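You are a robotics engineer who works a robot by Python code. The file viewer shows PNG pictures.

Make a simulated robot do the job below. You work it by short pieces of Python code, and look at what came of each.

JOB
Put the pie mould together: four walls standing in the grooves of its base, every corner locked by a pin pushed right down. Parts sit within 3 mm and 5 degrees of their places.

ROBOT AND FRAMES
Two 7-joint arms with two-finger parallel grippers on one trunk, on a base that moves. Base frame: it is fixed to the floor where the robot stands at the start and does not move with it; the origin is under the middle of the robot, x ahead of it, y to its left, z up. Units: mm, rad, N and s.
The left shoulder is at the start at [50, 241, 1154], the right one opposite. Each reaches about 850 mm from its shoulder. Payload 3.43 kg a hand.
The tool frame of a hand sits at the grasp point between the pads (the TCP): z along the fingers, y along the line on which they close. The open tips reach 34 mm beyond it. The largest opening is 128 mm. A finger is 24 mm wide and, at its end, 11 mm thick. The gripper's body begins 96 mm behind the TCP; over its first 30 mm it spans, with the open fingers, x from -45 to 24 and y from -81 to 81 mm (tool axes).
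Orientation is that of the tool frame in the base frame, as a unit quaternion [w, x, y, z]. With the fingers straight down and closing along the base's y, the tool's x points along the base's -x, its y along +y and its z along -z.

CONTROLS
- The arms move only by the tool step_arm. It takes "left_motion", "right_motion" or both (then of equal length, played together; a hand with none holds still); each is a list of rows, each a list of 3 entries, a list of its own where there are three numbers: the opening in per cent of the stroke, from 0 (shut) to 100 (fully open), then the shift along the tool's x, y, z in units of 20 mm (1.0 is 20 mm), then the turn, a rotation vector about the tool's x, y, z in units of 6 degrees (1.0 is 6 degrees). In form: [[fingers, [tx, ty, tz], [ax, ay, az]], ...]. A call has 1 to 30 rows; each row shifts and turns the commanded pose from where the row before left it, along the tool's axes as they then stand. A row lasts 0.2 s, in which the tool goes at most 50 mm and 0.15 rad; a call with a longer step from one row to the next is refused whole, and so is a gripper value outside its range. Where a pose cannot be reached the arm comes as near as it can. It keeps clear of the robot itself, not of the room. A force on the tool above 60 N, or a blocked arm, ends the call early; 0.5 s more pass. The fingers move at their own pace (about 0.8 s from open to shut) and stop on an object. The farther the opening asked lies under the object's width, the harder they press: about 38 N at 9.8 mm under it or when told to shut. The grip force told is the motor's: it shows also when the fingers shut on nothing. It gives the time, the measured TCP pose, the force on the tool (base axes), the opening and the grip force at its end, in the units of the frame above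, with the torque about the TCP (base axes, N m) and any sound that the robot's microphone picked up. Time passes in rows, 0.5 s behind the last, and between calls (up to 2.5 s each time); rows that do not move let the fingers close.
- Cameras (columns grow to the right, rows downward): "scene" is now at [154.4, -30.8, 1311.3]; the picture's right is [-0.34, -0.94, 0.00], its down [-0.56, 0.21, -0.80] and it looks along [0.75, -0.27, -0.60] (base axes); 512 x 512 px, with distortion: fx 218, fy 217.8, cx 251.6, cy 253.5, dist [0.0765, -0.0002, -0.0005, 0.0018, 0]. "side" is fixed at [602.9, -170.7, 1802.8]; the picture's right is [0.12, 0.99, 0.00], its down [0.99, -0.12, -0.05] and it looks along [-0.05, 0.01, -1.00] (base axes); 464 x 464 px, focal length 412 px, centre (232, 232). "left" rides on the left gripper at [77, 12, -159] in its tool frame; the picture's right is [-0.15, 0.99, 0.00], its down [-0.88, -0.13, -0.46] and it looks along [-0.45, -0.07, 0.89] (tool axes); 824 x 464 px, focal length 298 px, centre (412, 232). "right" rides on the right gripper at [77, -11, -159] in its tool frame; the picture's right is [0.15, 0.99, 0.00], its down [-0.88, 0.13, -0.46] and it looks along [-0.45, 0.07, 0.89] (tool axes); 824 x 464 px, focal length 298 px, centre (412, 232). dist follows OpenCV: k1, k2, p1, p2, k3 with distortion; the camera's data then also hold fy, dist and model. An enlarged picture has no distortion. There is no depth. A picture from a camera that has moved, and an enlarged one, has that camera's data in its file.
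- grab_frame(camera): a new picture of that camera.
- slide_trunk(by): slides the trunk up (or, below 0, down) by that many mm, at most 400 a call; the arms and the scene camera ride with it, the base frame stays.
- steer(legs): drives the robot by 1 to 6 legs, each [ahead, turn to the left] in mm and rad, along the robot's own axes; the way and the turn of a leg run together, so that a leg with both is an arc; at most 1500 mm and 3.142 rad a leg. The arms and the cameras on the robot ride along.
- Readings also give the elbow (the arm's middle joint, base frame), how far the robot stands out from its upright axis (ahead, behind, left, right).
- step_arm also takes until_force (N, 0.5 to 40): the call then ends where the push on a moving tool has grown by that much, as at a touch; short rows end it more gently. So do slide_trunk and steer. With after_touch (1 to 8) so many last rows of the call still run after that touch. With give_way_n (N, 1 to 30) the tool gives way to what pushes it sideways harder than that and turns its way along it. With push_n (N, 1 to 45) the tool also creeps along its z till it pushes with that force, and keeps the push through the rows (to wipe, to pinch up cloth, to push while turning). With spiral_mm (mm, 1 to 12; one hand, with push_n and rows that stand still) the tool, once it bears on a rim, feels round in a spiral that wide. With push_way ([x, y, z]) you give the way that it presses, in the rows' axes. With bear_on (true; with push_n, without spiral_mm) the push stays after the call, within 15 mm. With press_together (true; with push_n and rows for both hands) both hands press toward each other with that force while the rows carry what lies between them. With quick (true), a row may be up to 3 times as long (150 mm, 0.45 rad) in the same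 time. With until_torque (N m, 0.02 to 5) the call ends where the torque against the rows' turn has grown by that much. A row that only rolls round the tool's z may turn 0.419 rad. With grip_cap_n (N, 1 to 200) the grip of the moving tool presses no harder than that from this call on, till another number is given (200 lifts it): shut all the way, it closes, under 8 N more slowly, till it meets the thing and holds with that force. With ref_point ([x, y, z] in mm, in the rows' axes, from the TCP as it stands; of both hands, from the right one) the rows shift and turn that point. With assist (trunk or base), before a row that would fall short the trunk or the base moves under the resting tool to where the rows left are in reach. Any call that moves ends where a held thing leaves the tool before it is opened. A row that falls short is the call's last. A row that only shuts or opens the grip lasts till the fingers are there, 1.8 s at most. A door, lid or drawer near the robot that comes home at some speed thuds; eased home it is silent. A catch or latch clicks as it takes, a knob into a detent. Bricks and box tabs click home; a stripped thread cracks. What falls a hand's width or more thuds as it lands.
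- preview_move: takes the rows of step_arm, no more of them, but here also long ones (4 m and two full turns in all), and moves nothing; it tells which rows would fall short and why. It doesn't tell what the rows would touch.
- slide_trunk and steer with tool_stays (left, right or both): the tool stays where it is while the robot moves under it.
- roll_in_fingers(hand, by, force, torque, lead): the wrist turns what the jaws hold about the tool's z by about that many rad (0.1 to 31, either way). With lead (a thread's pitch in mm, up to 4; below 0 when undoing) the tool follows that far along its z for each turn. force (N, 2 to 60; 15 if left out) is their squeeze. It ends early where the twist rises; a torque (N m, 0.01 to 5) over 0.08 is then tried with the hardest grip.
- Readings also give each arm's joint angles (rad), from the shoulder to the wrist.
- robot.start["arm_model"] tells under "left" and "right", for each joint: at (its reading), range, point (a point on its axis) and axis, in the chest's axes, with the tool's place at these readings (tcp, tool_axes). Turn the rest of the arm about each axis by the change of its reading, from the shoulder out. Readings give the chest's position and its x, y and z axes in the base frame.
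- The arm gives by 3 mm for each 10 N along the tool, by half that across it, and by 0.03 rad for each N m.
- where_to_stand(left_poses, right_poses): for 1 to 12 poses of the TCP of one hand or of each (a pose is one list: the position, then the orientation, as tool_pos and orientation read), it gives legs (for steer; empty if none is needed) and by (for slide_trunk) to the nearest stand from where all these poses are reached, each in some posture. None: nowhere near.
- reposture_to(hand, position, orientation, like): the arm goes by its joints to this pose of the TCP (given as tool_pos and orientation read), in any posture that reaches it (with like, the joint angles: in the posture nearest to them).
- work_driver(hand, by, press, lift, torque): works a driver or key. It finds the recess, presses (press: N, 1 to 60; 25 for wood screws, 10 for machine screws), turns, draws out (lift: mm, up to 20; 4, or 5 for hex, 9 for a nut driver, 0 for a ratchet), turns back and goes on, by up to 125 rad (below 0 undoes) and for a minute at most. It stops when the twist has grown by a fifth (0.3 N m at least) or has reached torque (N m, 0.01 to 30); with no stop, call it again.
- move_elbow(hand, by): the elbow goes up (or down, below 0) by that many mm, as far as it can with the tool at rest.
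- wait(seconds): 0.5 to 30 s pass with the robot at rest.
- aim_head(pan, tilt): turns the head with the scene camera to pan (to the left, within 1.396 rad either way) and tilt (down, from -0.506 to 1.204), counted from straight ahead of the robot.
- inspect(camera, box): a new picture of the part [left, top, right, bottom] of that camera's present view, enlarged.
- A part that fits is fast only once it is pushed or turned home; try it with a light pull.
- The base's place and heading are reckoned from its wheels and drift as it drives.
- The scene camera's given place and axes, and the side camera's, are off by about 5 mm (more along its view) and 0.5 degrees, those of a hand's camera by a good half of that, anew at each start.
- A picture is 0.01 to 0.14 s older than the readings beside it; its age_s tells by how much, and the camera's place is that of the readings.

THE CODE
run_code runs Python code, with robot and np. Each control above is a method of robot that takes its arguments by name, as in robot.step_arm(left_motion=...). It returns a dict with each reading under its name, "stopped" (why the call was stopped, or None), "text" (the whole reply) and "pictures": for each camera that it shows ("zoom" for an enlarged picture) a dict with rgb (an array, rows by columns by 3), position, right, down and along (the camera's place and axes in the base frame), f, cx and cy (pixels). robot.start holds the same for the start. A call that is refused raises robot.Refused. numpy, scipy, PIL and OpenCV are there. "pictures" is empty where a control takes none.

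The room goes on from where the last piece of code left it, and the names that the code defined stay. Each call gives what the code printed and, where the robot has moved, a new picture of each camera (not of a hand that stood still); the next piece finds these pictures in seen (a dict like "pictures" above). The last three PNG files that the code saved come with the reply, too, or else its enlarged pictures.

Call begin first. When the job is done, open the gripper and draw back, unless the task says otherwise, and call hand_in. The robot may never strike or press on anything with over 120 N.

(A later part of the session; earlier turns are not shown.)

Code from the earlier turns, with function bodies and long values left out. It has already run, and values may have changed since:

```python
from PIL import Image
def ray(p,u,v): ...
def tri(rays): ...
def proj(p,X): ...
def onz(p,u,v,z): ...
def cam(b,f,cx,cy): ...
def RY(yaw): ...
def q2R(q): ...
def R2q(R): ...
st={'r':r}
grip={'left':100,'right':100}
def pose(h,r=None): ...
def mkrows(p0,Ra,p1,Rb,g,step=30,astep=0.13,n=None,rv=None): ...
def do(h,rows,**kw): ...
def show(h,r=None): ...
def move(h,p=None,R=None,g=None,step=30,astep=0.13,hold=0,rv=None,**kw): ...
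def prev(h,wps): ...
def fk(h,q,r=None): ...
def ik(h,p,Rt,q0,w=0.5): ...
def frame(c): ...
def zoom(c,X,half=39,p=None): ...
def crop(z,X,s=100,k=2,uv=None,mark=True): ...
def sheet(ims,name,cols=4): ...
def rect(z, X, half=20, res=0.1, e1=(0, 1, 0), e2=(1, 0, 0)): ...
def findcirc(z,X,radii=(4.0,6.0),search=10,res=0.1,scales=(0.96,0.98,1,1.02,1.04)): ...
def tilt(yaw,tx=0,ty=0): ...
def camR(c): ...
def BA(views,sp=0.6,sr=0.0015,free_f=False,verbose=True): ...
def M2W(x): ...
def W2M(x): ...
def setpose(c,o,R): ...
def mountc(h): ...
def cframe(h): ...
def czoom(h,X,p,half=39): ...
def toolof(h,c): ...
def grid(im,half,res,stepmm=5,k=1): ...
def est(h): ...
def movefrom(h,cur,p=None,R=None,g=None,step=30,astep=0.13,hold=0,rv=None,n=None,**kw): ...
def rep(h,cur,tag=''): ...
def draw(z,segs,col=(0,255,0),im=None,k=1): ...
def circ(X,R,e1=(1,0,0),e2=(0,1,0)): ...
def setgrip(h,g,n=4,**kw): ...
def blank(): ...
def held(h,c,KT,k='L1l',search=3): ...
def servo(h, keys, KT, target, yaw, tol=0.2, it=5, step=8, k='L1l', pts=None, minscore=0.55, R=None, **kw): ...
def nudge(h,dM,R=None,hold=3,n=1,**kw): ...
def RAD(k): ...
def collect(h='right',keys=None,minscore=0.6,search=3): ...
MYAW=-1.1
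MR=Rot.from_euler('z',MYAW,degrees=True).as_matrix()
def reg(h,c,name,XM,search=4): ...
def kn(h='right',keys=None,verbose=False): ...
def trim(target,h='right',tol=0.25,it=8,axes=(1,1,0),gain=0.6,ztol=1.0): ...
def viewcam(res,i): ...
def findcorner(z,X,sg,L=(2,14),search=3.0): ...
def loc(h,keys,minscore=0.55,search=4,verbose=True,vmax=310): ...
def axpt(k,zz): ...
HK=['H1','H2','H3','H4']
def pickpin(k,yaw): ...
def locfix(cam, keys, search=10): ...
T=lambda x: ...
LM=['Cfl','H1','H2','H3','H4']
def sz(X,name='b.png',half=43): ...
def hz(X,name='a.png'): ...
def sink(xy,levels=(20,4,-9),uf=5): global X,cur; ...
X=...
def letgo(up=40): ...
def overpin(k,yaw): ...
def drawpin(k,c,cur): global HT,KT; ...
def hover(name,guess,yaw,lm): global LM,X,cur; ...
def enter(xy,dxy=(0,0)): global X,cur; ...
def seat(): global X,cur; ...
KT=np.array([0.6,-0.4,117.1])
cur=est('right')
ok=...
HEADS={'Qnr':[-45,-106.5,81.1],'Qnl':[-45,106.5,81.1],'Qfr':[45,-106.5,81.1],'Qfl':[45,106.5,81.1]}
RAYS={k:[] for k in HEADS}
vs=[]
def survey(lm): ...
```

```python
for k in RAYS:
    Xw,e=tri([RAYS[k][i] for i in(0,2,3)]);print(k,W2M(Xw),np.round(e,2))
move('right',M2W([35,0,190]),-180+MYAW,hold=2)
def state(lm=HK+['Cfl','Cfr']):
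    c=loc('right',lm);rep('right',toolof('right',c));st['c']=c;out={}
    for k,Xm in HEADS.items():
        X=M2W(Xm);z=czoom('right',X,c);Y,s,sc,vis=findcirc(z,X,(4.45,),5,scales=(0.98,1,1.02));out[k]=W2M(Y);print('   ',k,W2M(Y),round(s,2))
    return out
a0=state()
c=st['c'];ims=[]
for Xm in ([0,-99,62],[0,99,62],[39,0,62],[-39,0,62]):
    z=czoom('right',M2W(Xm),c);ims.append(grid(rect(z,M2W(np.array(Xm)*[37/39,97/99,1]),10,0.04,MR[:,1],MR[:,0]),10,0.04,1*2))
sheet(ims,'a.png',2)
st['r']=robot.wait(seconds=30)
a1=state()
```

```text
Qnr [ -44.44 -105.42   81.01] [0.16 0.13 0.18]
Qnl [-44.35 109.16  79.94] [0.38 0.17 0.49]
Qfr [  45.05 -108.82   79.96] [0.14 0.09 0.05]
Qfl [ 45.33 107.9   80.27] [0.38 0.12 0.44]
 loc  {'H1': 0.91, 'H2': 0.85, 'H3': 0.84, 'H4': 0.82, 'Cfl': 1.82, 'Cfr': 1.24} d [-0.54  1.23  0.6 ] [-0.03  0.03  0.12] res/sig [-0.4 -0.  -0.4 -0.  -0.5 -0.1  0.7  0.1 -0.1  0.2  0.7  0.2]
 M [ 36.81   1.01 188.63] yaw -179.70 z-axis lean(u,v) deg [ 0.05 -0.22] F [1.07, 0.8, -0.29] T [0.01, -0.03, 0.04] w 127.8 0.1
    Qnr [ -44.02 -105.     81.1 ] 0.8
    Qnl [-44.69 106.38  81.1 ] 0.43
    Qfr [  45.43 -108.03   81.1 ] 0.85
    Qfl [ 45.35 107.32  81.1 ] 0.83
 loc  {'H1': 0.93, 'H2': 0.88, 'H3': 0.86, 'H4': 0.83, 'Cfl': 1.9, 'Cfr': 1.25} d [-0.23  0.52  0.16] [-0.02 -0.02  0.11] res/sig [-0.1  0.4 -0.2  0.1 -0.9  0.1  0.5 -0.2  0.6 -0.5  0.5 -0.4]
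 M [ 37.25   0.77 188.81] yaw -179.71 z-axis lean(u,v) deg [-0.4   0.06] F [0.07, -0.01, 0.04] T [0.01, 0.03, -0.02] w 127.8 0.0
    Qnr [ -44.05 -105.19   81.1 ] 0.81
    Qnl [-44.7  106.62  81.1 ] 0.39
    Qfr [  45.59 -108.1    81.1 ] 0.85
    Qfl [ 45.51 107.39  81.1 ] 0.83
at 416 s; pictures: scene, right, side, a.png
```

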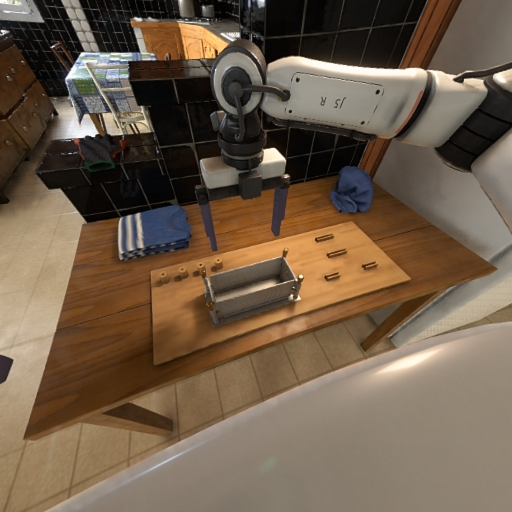

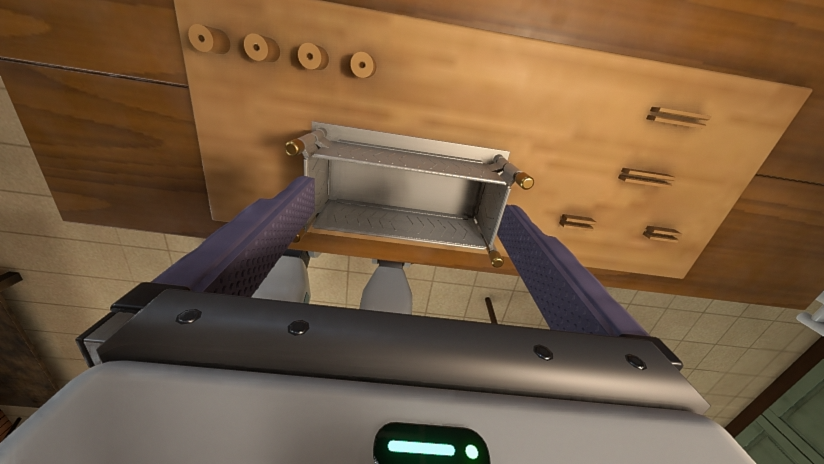

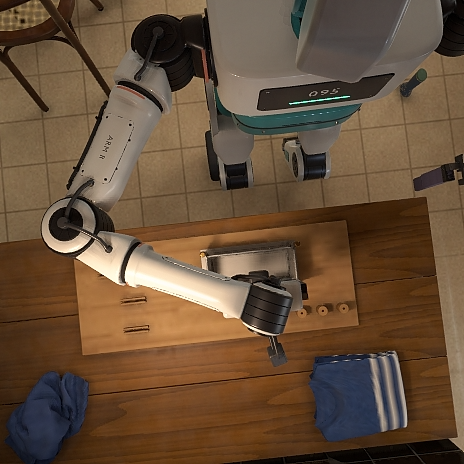

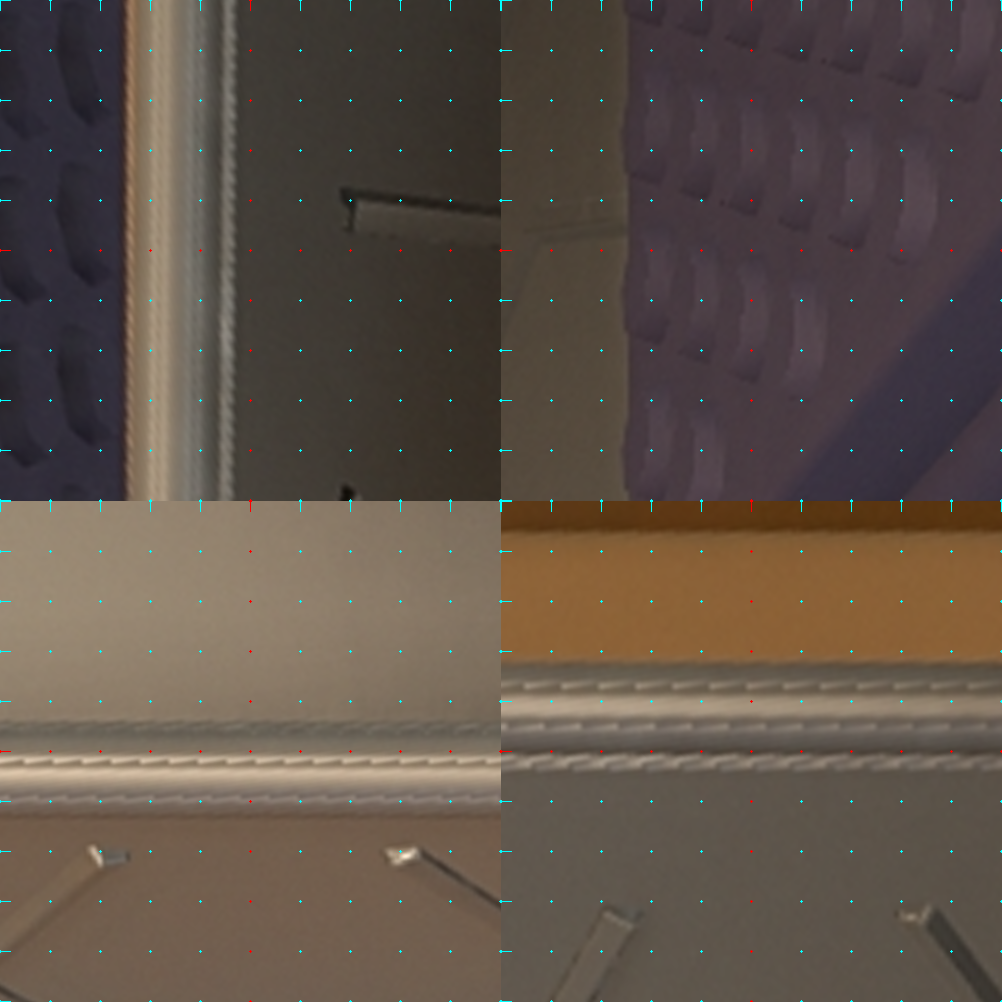

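```python
def reset_pin(xy,yaw,lm):
    global X,cur,LM,KT
    LM=lm;KT=np.array([0,-0.3,116.7]);Rt=RY(yaw+MYAW);cur=est('right')
    movefrom('right',cur,M2W([xy[0],xy[1],25])-Rt@KT,Rt,g=22,step=25,astep=0.12,hold=3)
    X,cur=kn(verbose=True)
    nudge('right',np.array([xy[0],xy[1],-12.5])-X,R=cur[1],n=6,until_force=4)
    KT=np.array([0,-0.3,60.]);X,cur=trim([xy[0],xy[1],44.2],tol=0.45,it=4,gain=0.5,axes=(1,1,1))
    setgrip('right',14,2);setgrip('right',0,4)
    KT=np.array([0,-0.3,116.7]);X,cur=kn();rep('right',cur,'gripped %s'%X);z0=X[2]
    nudge('right',[0,0,2],R=cur[1],n=2,hold=2,until_force=6);X,cur=kn();rep('right',cur,'lifted %s'%X)
    X,cur=trim([xy[0],xy[1],0],tol=0.45,it=3,gain=0.5)
    r=nudge('right',[0,0,-10],R=cur[1],n=14,hold=0,until_force=8);X,cur=kn();rep('right',cur,'down %s (was %.2f)'%(X,z0))
    setgrip('right',11,3);setgrip('right',22,2)
    cur=est('right');movefrom('right',cur,cur[0]+[0,0,45],None,step=12,hold=1)
reset_pin((45,-105.9),-180,['Cfr','H1','H2','H3'])
c=loc('right',LM);st['c']=c
z=czoom('right',M2W(HEADS['Qfr']),c);Y,s,sc,vis=findcirc(z,M2W(HEADS['Qfr']),(4.45,),5,scales=(0.98,1,1.02));print(W2M(Y),s)
hz([45,-105,50])
```

```text
loc  {'Cfr': 1.26, 'H1': 0.86, 'H2': 0.8, 'H3': 0.84} d [ 0.24  0.14 -0.28] [ 0.08 -0.03  0.16] res/sig [-0.2 -0.9  0.3 -0.1  0.2  0.1 -0.5  0.4]
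 trim [  42.48 -105.64   42.93] M [  42.42 -105.66  102.93] yaw -179.76 z-axis lean(u,v) deg [ 0.06 -0.26] F [-0.1, -0.21, -0.31] T [0.0, -0.04, -0.03] w 27.8 0.2
 trim [  45.4  -106.26   43.99] M [  45.3  -106.33  103.99] yaw -179.74 z-axis lean(u,v) deg [ 0.1  -0.22] F [-0.02, 0.01, 0.06] T [-0.01, -0.02, 0.02] w 27.8 0.0
gripped [  45.49 -106.55  -12.73] M [  45.28 -106.4   103.97] yaw -179.74 z-axis lean(u,v) deg [ 0.1  -0.22] F [-0.07, 0.03, -0.23] T [0.02, 0.03, 0.0] w 11.4 38.0
lifted [  46.22 -106.13  -10.17] M [  45.98 -105.83  106.53] yaw -179.74 z-axis lean(u,v) deg [ 0.12 -0.29] F [-0.25, -0.39, -0.07] T [-0.03, 0.0, 0.0] w 11.4 38.1
 trim [  46.23 -106.13  -10.16] M [  45.98 -105.83  106.54] yaw -179.74 z-axis lean(u,v) deg [ 0.12 -0.29] F [-0.25, -0.39, -0.07] T [-0.03, 0.0, 0.0] w 11.4 38.1
 trim [  46.01 -106.82   -9.31] M [  45.94 -106.63  107.39] yaw -179.75 z-axis lean(u,v) deg [ 0.04 -0.24] F [-0.22, -0.2, -0.17] T [-0.02, -0.03, -0.02] w 11.4 37.6
 trim [  45.17 -106.1    -9.91] M [  45.02 -105.96  106.79] yaw -179.71 z-axis lean(u,v) deg [ 0.07 -0.21] F [0.16, 0.25, -0.03] T [0.03, -0.02, -0.03] w 11.4 38.4
STOPPED stopped in row 13 (right hand): the force on the tool changed by as much as was asked; the commanded pose now lies on the row's line, as far along as the tool got
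down [  45.68 -105.46  -12.61] (was -12.73) M [  45.53 -105.16  104.09] yaw -179.73 z-axis lean(u,v) deg [ 0.07 -0.3 ] F [0.3, -0.3, 0.1] T [-0.04, 0.06, -0.05] w 11.4 38.0
 loc  {'Cfr': 1.27, 'H1': 0.85, 'H2': 0.82, 'H3': 0.81} d [ 0.1  -0.24 -0.61] [ 0.01 -0.01  0.14] res/sig [-0.1 -0.8  0.2 -0.1  0.2  0.1 -0.3  0.3]
[  46.32 -107.28   81.1 ] 0.7739301919937134
at 432 s; pictures: scene, right, side, a.png
```

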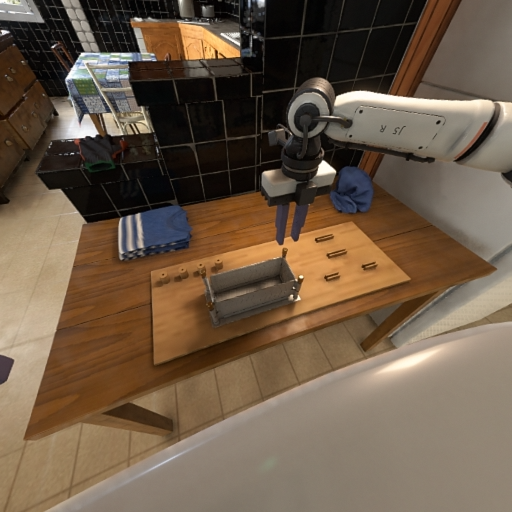

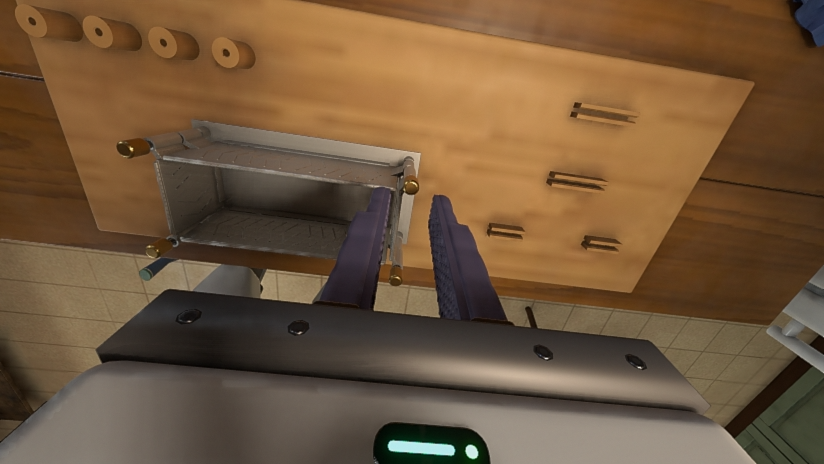

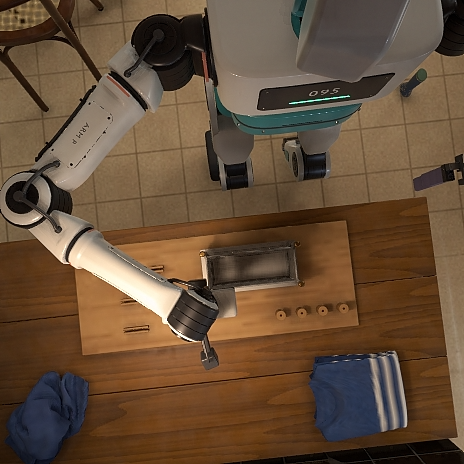

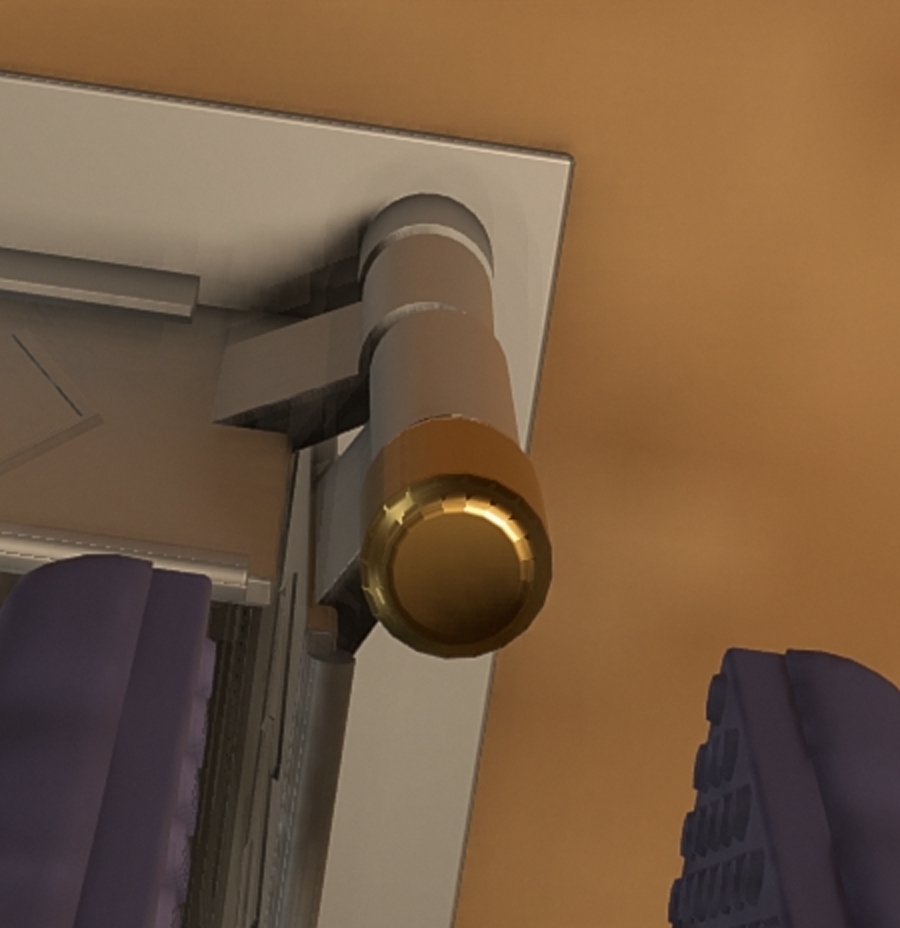

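```python
move('right',M2W([20,0,190]),-130+MYAW,g=100)
move('right',M2W([0,60,190]),-90+MYAW,hold=2)
a=state(HK+['Cnl','Cfl'])
c=st['c'];z=czoom('right',M2W([0,99,62]),c)
sheet([grid(rect(z,M2W([0,97,62]),10,0.04,MR[:,1],MR[:,0]),10,0.04,2)],'a.png')
z=czoom('right',M2W([0,105,40]),c,70);Image.fromarray(z['rgb']).save('b.png')
```

```text
loc  {'H1': 0.91, 'H2': 0.9, 'H3': 0.88, 'H4': 0.8, 'Cnl': 1.88, 'Cfl': 1.31} d [1.31 0.42 0.32] [-0.03 -0.01  0.2 ] res/sig [ 0.1 -1.   0.5 -0.9  0.8 -0.4  0.1  0.9 -1.3  1.  -1.   2. ]
 M [  0.94  60.99 188.46] yaw -90.25 z-axis lean(u,v) deg [-0.21  0.07] F [-0.06, 0.27, -0.51] T [-0.03, -0.04, 0.02] w 127.6 0.0
    Qnr [ -43.61 -101.97   81.1 ] 0.17
    Qnl [-43.8  108.49  81.1 ] 0.82
    Qfr [  46.34 -103.18   81.1 ] 0.19
    Qfl [ 45.19 107.63  81.1 ] 0.83
at 435 s; pictures: scene, right, side, a.png, b.png
```

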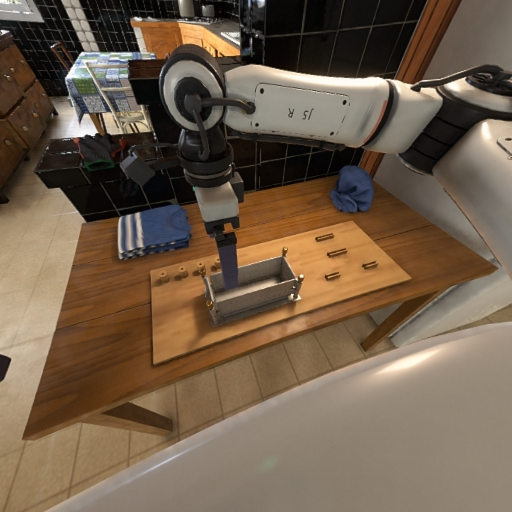

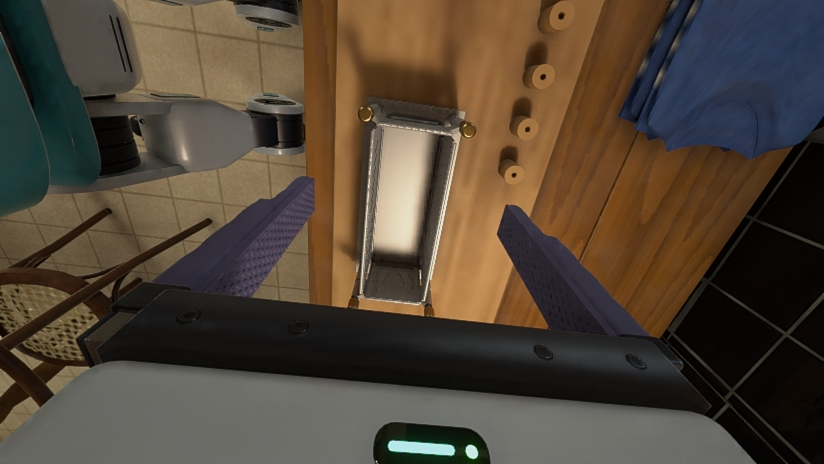

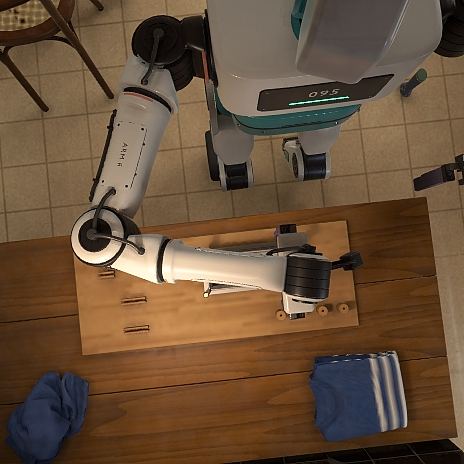

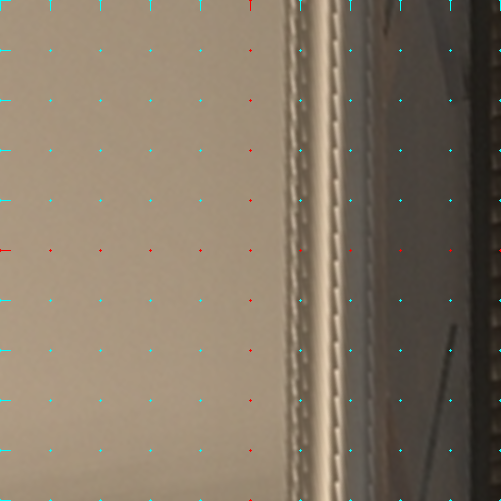

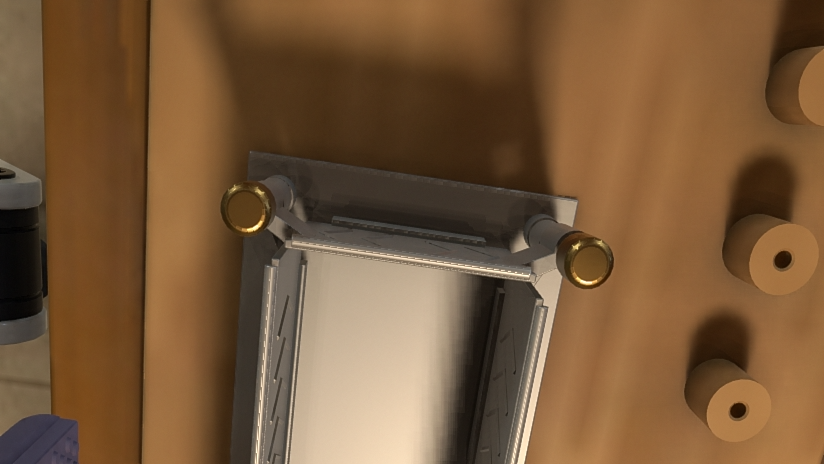

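```python
grip['right']=22
move('right',M2W([45,106,160]),-150+MYAW)
reset_pin((45,106.0),-180,['Cfl','H1','H2','H3','H4'])
cur=est('right');movefrom('right',cur,M2W([0,105,165]),-90+MYAW)
cur=est('right');movefrom('right',cur,M2W([-45,105.5,160]),0+MYAW)
reset_pin((-45,105.5),0,['Cnl'])
move('right',M2W([0,60,190]),-90+MYAW,g=100,hold=2)
a=state(HK+['Cnl','Cfl'])
c=st['c'];z=czoom('right',M2W([0,99,62]),c)
sheet([grid(rect(z,M2W([0,97,62]),10,0.04,MR[:,1],MR[:,0]),10,0.04,2)],'a.png')
z=czoom('right',M2W([0,105,40]),c,70);Image.fromarray(z['rgb']).save('b.png')
```

```text
loc  {'Cfl': 1.65, 'H1': 0.95, 'H2': 0.92, 'H3': 0.87, 'H4': 0.83} d [ 0.19  0.43 -0.36] [-0.02 -0.02  0.06] res/sig [ 2.2 -0.5 -0.4  0.1 -0.3  0.1 -0.4  0.3 -0.1 -0.3]
 trim [ 44.76 105.55  45.04] M [ 44.31 105.36 105.04] yaw -179.36 z-axis lean(u,v) deg [ 0.43 -0.11] F [0.13, -0.06, 0.05] T [0.0, -0.01, -0.02] w 27.7 0.0
gripped [ 45.01 104.86 -11.44] M [ 44.16 104.78 105.26] yaw -179.87 z-axis lean(u,v) deg [ 0.42 -0.11] F [0.09, 0.26, -0.21] T [-0.01, -0.01, -0.01] w 11.0 38.1
lifted [ 45.03 104.87  -9.46] M [ 44.16 104.72 107.24] yaw -179.86 z-axis lean(u,v) deg [ 0.43 -0.08] F [-0.32, -0.02, 0.03] T [0.0, 0.01, 0.0] w 11.1 38.1
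 trim [ 45.03 104.87  -9.46] M [ 44.16 104.73 107.24] yaw -179.86 z-axis lean(u,v) deg [ 0.43 -0.08] F [-0.32, -0.02, 0.03] T [0.0, 0.01, 0.0] w 11.1 38.1
 trim [ 44.58 105.76  -8.67] M [ 43.66 105.75 108.02] yaw -179.86 z-axis lean(u,v) deg [ 0.45 -0.14] F [-0.08, -0.62, -0.27] T [-0.02, 0.04, 0.02] w 11.0 37.5
STOPPED stopped in row 9 (right hand): the force on the tool changed by as much as was asked; the commanded pose now lies on the row's line, as far along as the tool got
down [ 45.09 105.84 -11.19] (was -11.44) M [ 44.22 105.81 105.51] yaw -179.87 z-axis lean(u,v) deg [ 0.43 -0.13] F [0.4, -0.7, 0.5] T [-0.04, -0.04, 0.01] w 11.0 37.9
 loc  {'Cnl': 2.5} d [1.11 0.82 0.29] [ 0.04 -0.05 -0.01] res/sig [0.3 0.5]
 trim [-44.48 105.43  45.46] M [-44.35 105.86 105.46] yaw -0.26 z-axis lean(u,v) deg [-0.12 -0.12] F [-0.27, 0.0, 0.13] T [0.02, -0.01, -0.02] w 28.0 0.0
 trim [-44.58 105.52  45.62] M [-44.46 105.95 105.62] yaw -0.25 z-axis lean(u,v) deg [-0.12 -0.13] F [-0.01, 0.03, -0.26] T [-0.01, 0.0, -0.01] w 28.0 0.1
 trim [-44.59 105.51  45.61] M [-44.46 105.94 105.61] yaw -0.25 z-axis lean(u,v) deg [-0.12 -0.13] F [-0.04, -0.45, -0.15] T [0.01, 0.01, 0.03] w 28.0 0.0
 trim [-44.42 105.46  44.16] M [-44.28 105.81 104.16] yaw -0.25 z-axis lean(u,v) deg [-0.13 -0.05] F [-0.43, 0.28, 0.06] T [0.0, 0.01, 0.0] w 28.0 0.2
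 trim [-44.83 104.49  44.09] M [-44.74 104.84 104.09] yaw -0.24 z-axis lean(u,v) deg [-0.09 -0.05] F [-0.17, -0.07, 0.18] T [0.03, 0.02, 0.01] w 28.0 0.0
gripped [-44.91 104.37 -12.62] M [-44.73 104.79 104.08] yaw -0.24 z-axis lean(u,v) deg [-0.09 -0.06] F [-0.1, -0.09, 0.05] T [0.0, 0.01, 0.0] w 11.5 38.1
lifted [-45.11 104.47 -10.71] M [-44.93 105.   105.99] yaw -0.27 z-axis lean(u,v) deg [-0.09 -0.12] F [0.18, 0.17, -0.11] T [0.02, -0.01, -0.03] w 11.5 38.2
 trim [-45.11 104.47 -10.71] M [-44.93 105.   105.99] yaw -0.27 z-axis lean(u,v) deg [-0.09 -0.12] F [0.18, 0.17, -0.11] T [0.02, -0.01, -0.03] w 11.5 38.2
 trim [-45.54 104.95  -9.99] M [-45.43 105.89 106.71] yaw -0.22 z-axis lean(u,v) deg [-0.05 -0.31] F [0.13, -1.1, -0.33] T [-0.11, -0.05, 0.01] w 11.5 37.3
 trim [-45.56 105.04 -10.04] M [-45.45 105.96 106.65] yaw -0.22 z-axis lean(u,v) deg [-0.05 -0.31] F [0.07, -1.13, -0.11] T [-0.1, -0.04, -0.02] w 11.5 38.0
 trim [-45.32 105.43 -10.15] M [-45.29 106.39 106.55] yaw -0.20 z-axis lean(u,v) deg [-0.02 -0.32] F [0.18, -1.46, 0.07] T [-0.17, -0.02, 0.01] w 11.5 38.1
STOPPED stopped in row 9 (right hand): the force on the tool changed by as much as was asked; the commanded pose now lies on the row's line, as far along as the tool got
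down [-44.87 106.66 -12.49] (was -12.62) M [-44.77 107.28 104.21] yaw -0.24 z-axis lean(u,v) deg [-0.05 -0.16] F [-0.2, -0.5, 0.5] T [-0.07, 0.0, 0.0] w 11.5 37.8
 loc  {'H1': 0.92, 'H2': 0.89, 'H3': 0.87, 'H4': 0.82, 'Cnl': 2.17, 'Cfl': 1.31} d [ 1.02 -0.03 -0.19] [0.01 0.02 0.05] res/sig [-0.4 -1.4 -0.  -1.   1.  -0.2  0.7  1.  -1.1  1.2 -1.1  1.9]
 M [  2.04  61.6  191.44] yaw -89.99 z-axis lean(u,v) deg [-0.33  0.3 ] F [0.29, 0.24, -0.08] T [-0.02, 0.02, 0.0] w 127.8 0.1
    Qnr [ -44.86 -104.96   81.1 ] 0.21
    Qnl [-44.8  107.09  81.1 ] 0.83
    Qfr [  47.62 -103.62   81.1 ] 0.17
    Qfl [ 46.06 106.65  81.1 ] 0.85
at 478 s; pictures: scene, right, side, a.png, b.png
```

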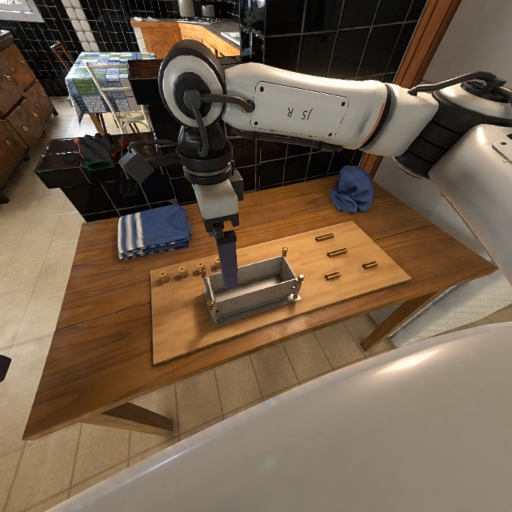

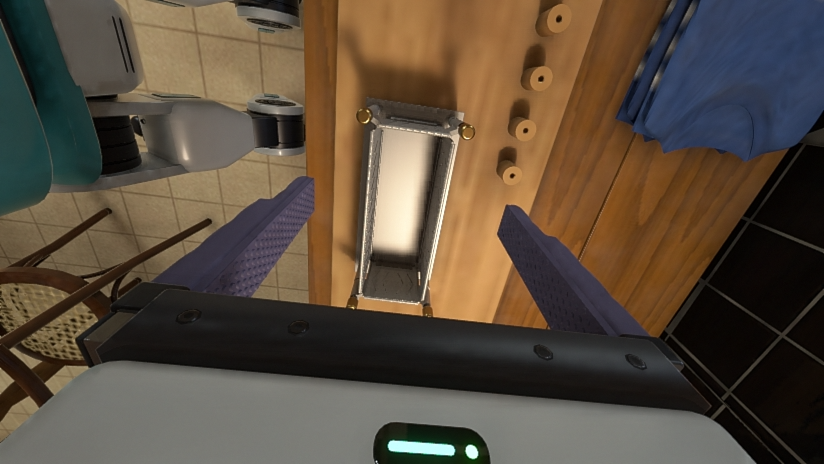

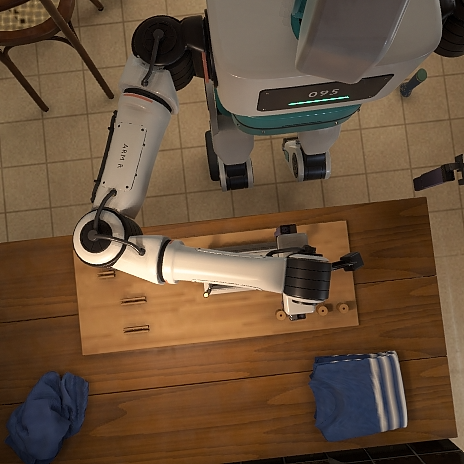

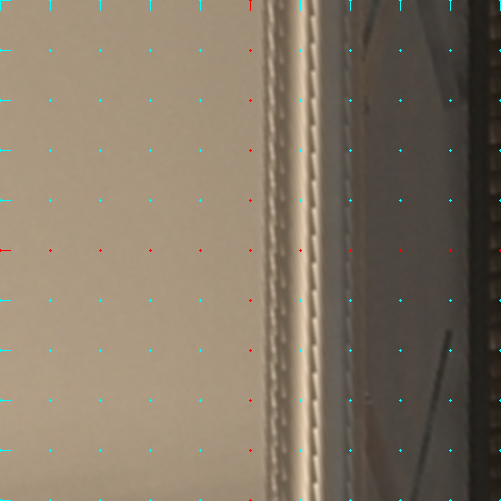

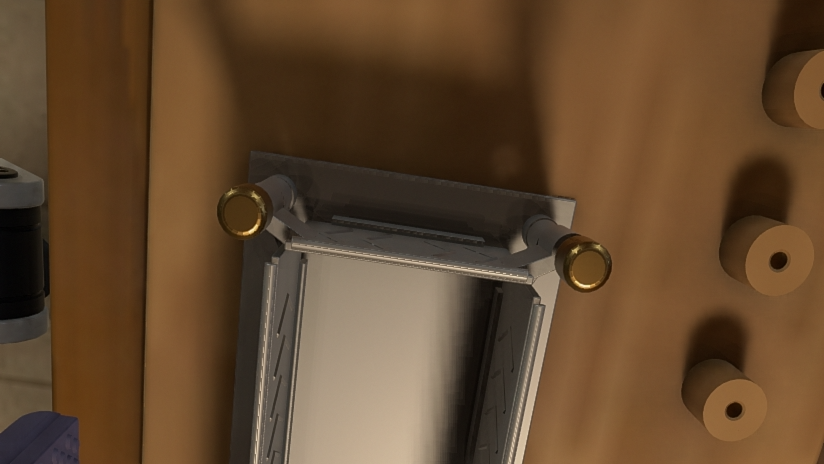

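```python
RAYS={k:[] for k in HEADS};vs=[]
survey(HK+['Cnl','Cfl'])
for Xm,y,lm in [([-10,40,230],-180,HK+['Cfl','Cfr']),([15,-90,200],-180,['H1','H2','H3','Cfr']),([10,-60,200],-265,['H1','H2','Cfr','Cnr'])]:
    move('right',M2W(Xm),y+MYAW,hold=2);survey(lm)
c=loc('right',lm);z=czoom('right',M2W([0,-99,62]),c)
ims=[grid(rect(z,M2W([0,-97,62]),10,0.04,MR[:,1],MR[:,0]),10,0.04,2)]
for s_ in(1,-1):
    z=czoom('right',M2W([38*s_,-40,62]),c);ims.append(grid(rect(z,M2W([37*s_,-40,62]),10,0.04,MR[:,1],MR[:,0]),10,0.04,2))
sheet(ims,'a.png',3)
for k in RAYS:
    if len(RAYS[k])>1:Xw,e=tri(RAYS[k]);print(k,W2M(Xw),np.round(e,2))
```

```text
loc  {'H1': 0.92, 'H2': 0.89, 'H3': 0.86, 'H4': 0.82, 'Cnl': 2.05, 'Cfl': 1.36} d [ 1.02 -0.03 -0.19] [0.01 0.02 0.05] res/sig [-0.5 -1.4 -0.  -1.   1.  -0.2  0.8  1.  -1.1  1.3 -1.1  1.9]
 M [  2.04  61.6  191.44] yaw -89.99 z-axis lean(u,v) deg [-0.33  0.3 ] F [0.29, 0.24, -0.08] T [-0.02, 0.02, 0.0] w 127.8 0.1
    Qnl [-44.81 107.09  81.1 ] 0.83
    Qfl [ 46.06 106.65  81.1 ] 0.85
 loc  {'H1': 0.94, 'H2': 0.9, 'Cfl': 1.34} d [0.29 0.46 0.14] [ 0.02 -0.02  0.04] res/sig [-0.4  0.2 -0.1 -0.6  0.8  0.6]
 M [-10.67  40.62 229.03] yaw -179.92 z-axis lean(u,v) deg [ 0.15 -0.11] F [0.05, -0.19, -0.15] T [-0.01, 0.0, 0.01] w 127.8 0.0
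    Qnr [ -45.04 -105.88   81.1 ] 0.84
    Qnl [-44.78 107.37  81.1 ] 0.77
    Qfr [  46.73 -106.94   81.1 ] 0.96
    Qfl [ 46.14 106.95  81.1 ] 0.83
 loc  {'H1': 0.86, 'H2': 0.82, 'Cfr': 1.33} d [-0.2  -0.35  0.49] [ 0.01 -0.01  0.08] res/sig [ 0.2  0.1 -0.4  0.1  0.5 -0.2]
 M [ 14.7  -89.03 201.62] yaw -179.67 z-axis lean(u,v) deg [0.09 0.04] F [0.49, -0.46, -0.21] T [-0.02, 0.0, 0.03] w 127.8 0.0
    Qnr [ -44.92 -105.38   81.1 ] 0.67
    Qnl [-44.38 107.34  81.1 ] 0.73
    Qfr [  46.75 -107.     81.1 ] 0.93
    Qfl [ 46.15 106.78  81.1 ] 0.91
 loc  {'H1': 0.72, 'H2': 0.85, 'Cfr': 1.16, 'Cnr': 0.66} d [-0.1  0.3  0.2] [ 0.01  0.02 -0.07] res/sig [ 0.  -0.1 -0.1 -0.  -0.2 -0.2  0.3  0.6]
 M [  9.69 -58.02 201.04] yaw 94.50 z-axis lean(u,v) deg [-0.2  -0.36] F [0.11, 0.2, 0.14] T [-0.01, -0.01, 0.0] w 127.8 0.0
    Qnr [ -44.95 -105.7    81.1 ] 0.83
    Qfr [  46.69 -107.15   81.1 ] 0.91
 loc  {'H1': 0.73, 'H2': 0.85, 'Cfr': 1.15, 'Cnr': 0.65} d [-0.1   0.27  0.1 ] [ 0.03  0.01 -0.06] res/sig [ 0.1 -0.1 -0.1  0.1  0.1 -0.4 -0.1  0.5]
Qnr [ -44.85 -105.59   81.42] [0.12 0.25 0.14]
Qnl [-44.62 107.25  81.24] [0.22 0.14 0.28]
Qfr [  46.71 -107.08   80.8 ] [0.02 0.05 0.04]
Qfl [ 46.12 106.78  81.17] [0.14 0.16 0.06]
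at 486 s; pictures: scene, right, side, a.png
```

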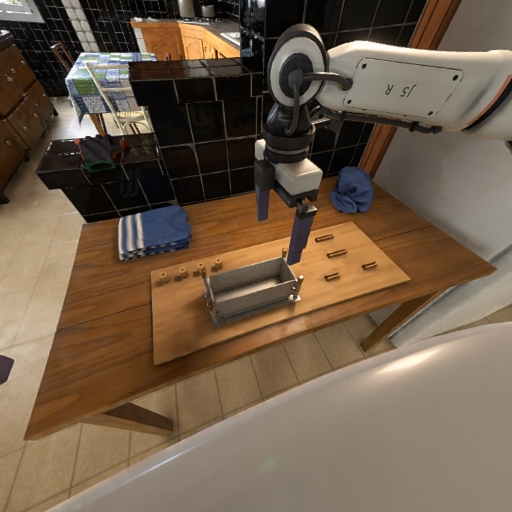

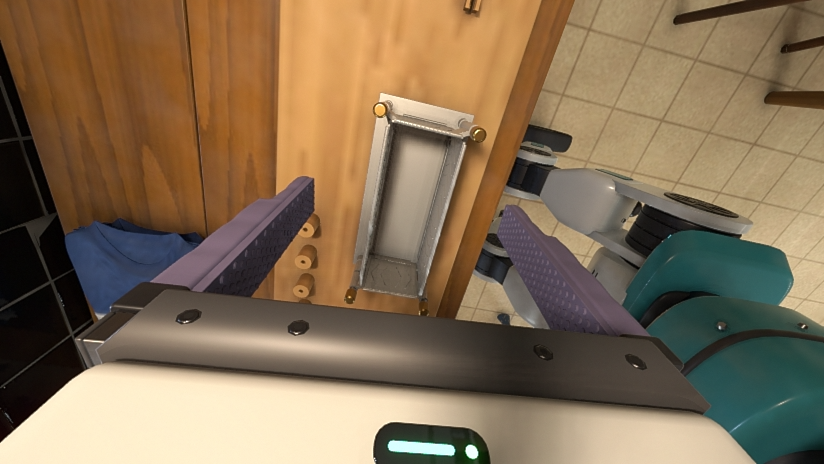

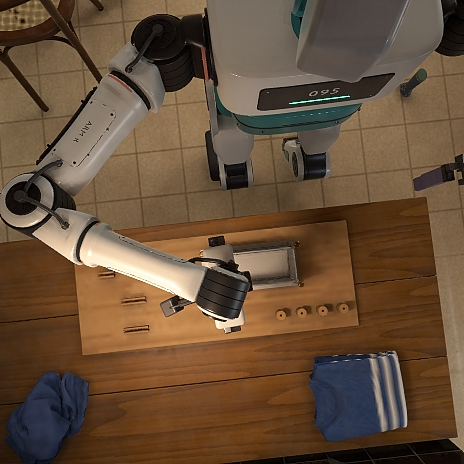

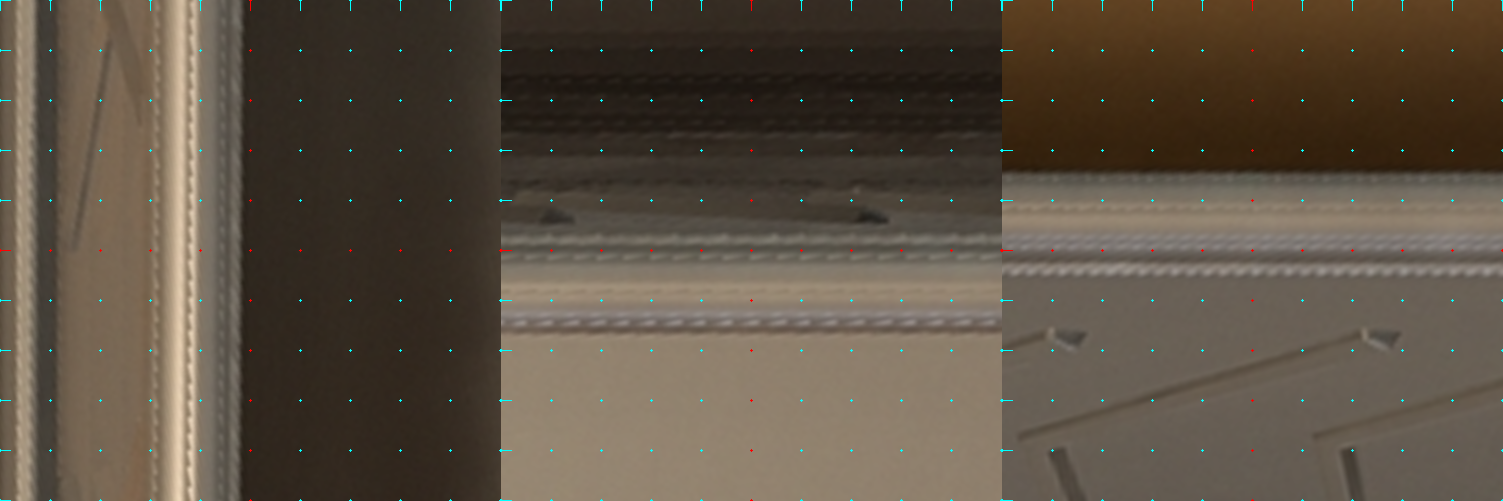

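```python
move('right',M2W([-20,-170,260]),-170+MYAW)
move('right',[540,-400,1090],-80,hold=2);show('right');show('left')
z=zoom('scene',M2W([0,0,30]),62);Image.fromarray(z['rgb']).resize((1024,1024),Image.LANCZOS).save('a.png')
z=robot.inspect(camera='side',box=[190,210,315,335])['pictures']['zoom'];Image.fromarray(z['rgb']).resize((928,928),Image.LANCZOS).save('b.png')
```

```text
right t 491.8 p [ 541.2 -400.  1088.5] yaw/ty/tx [-79.7   -0.01  -0.16] F [0.8, 0.3, 0.5] T [0.0, -0.02, -0.02] w 127.8 gf 0.0
left t 491.8 p [ 520.3  261.9 1061.3] yaw/ty/tx [ 0.11  0.11 -0.11] F [0.5, -0.2, 0.3] T [0.0, 0.0, -0.01] w 128.1 gf 0.0
at 492 s; pictures: scene, right, side, a.png, b.png
```

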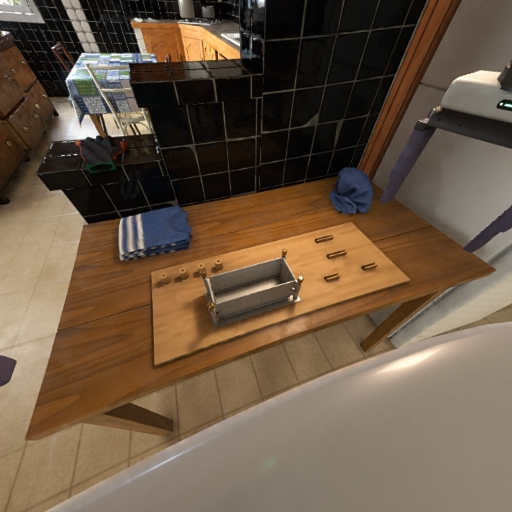

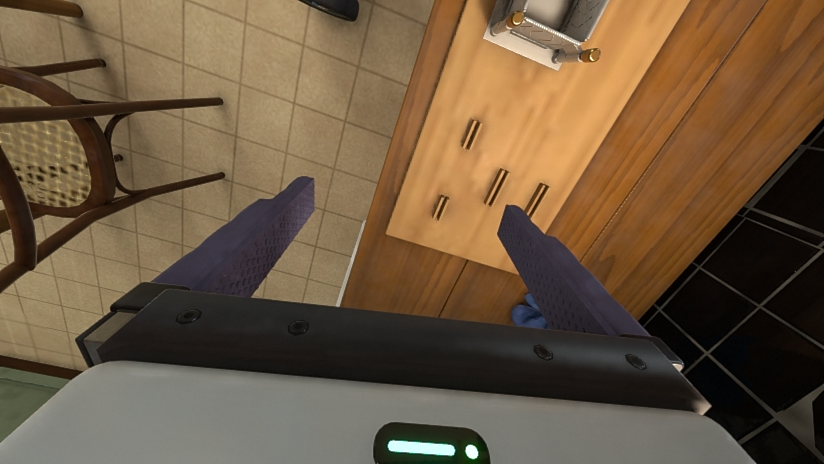

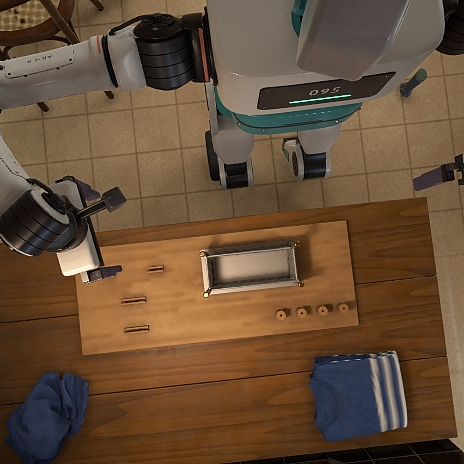

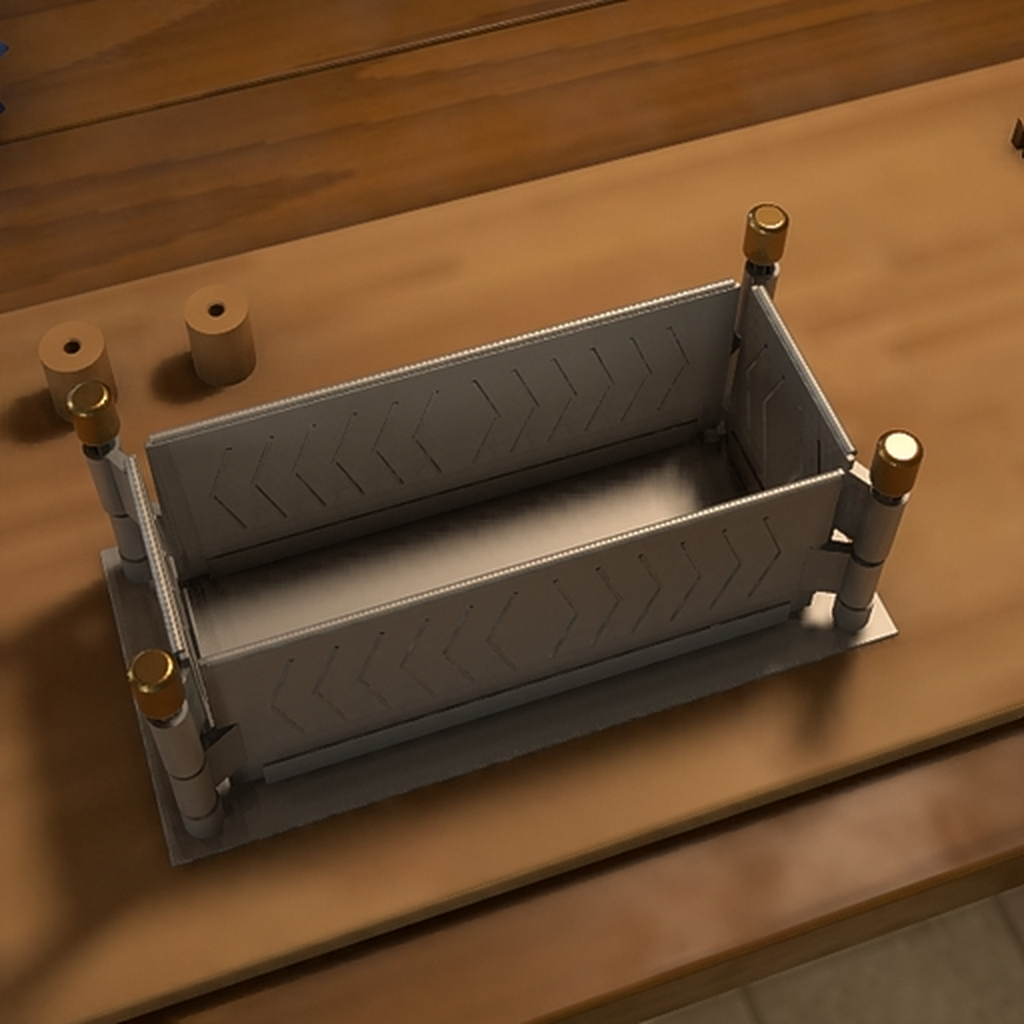

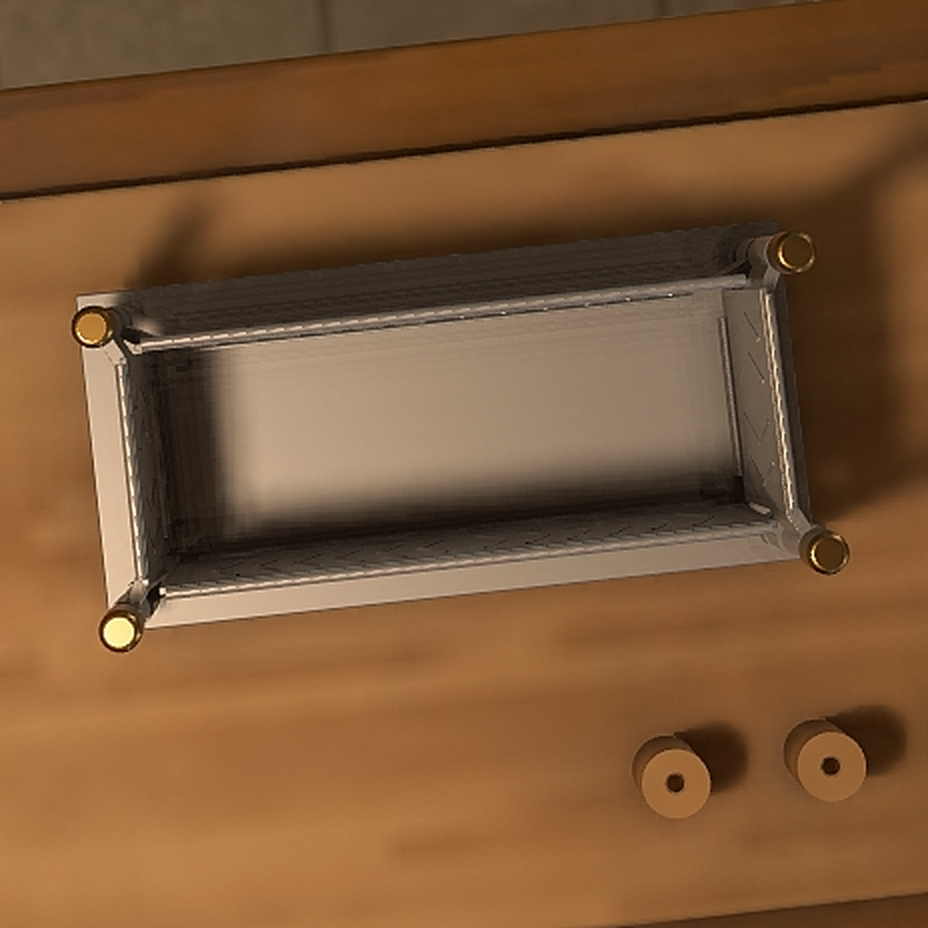

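Request:
hand_in()

```text
Handed in.
```

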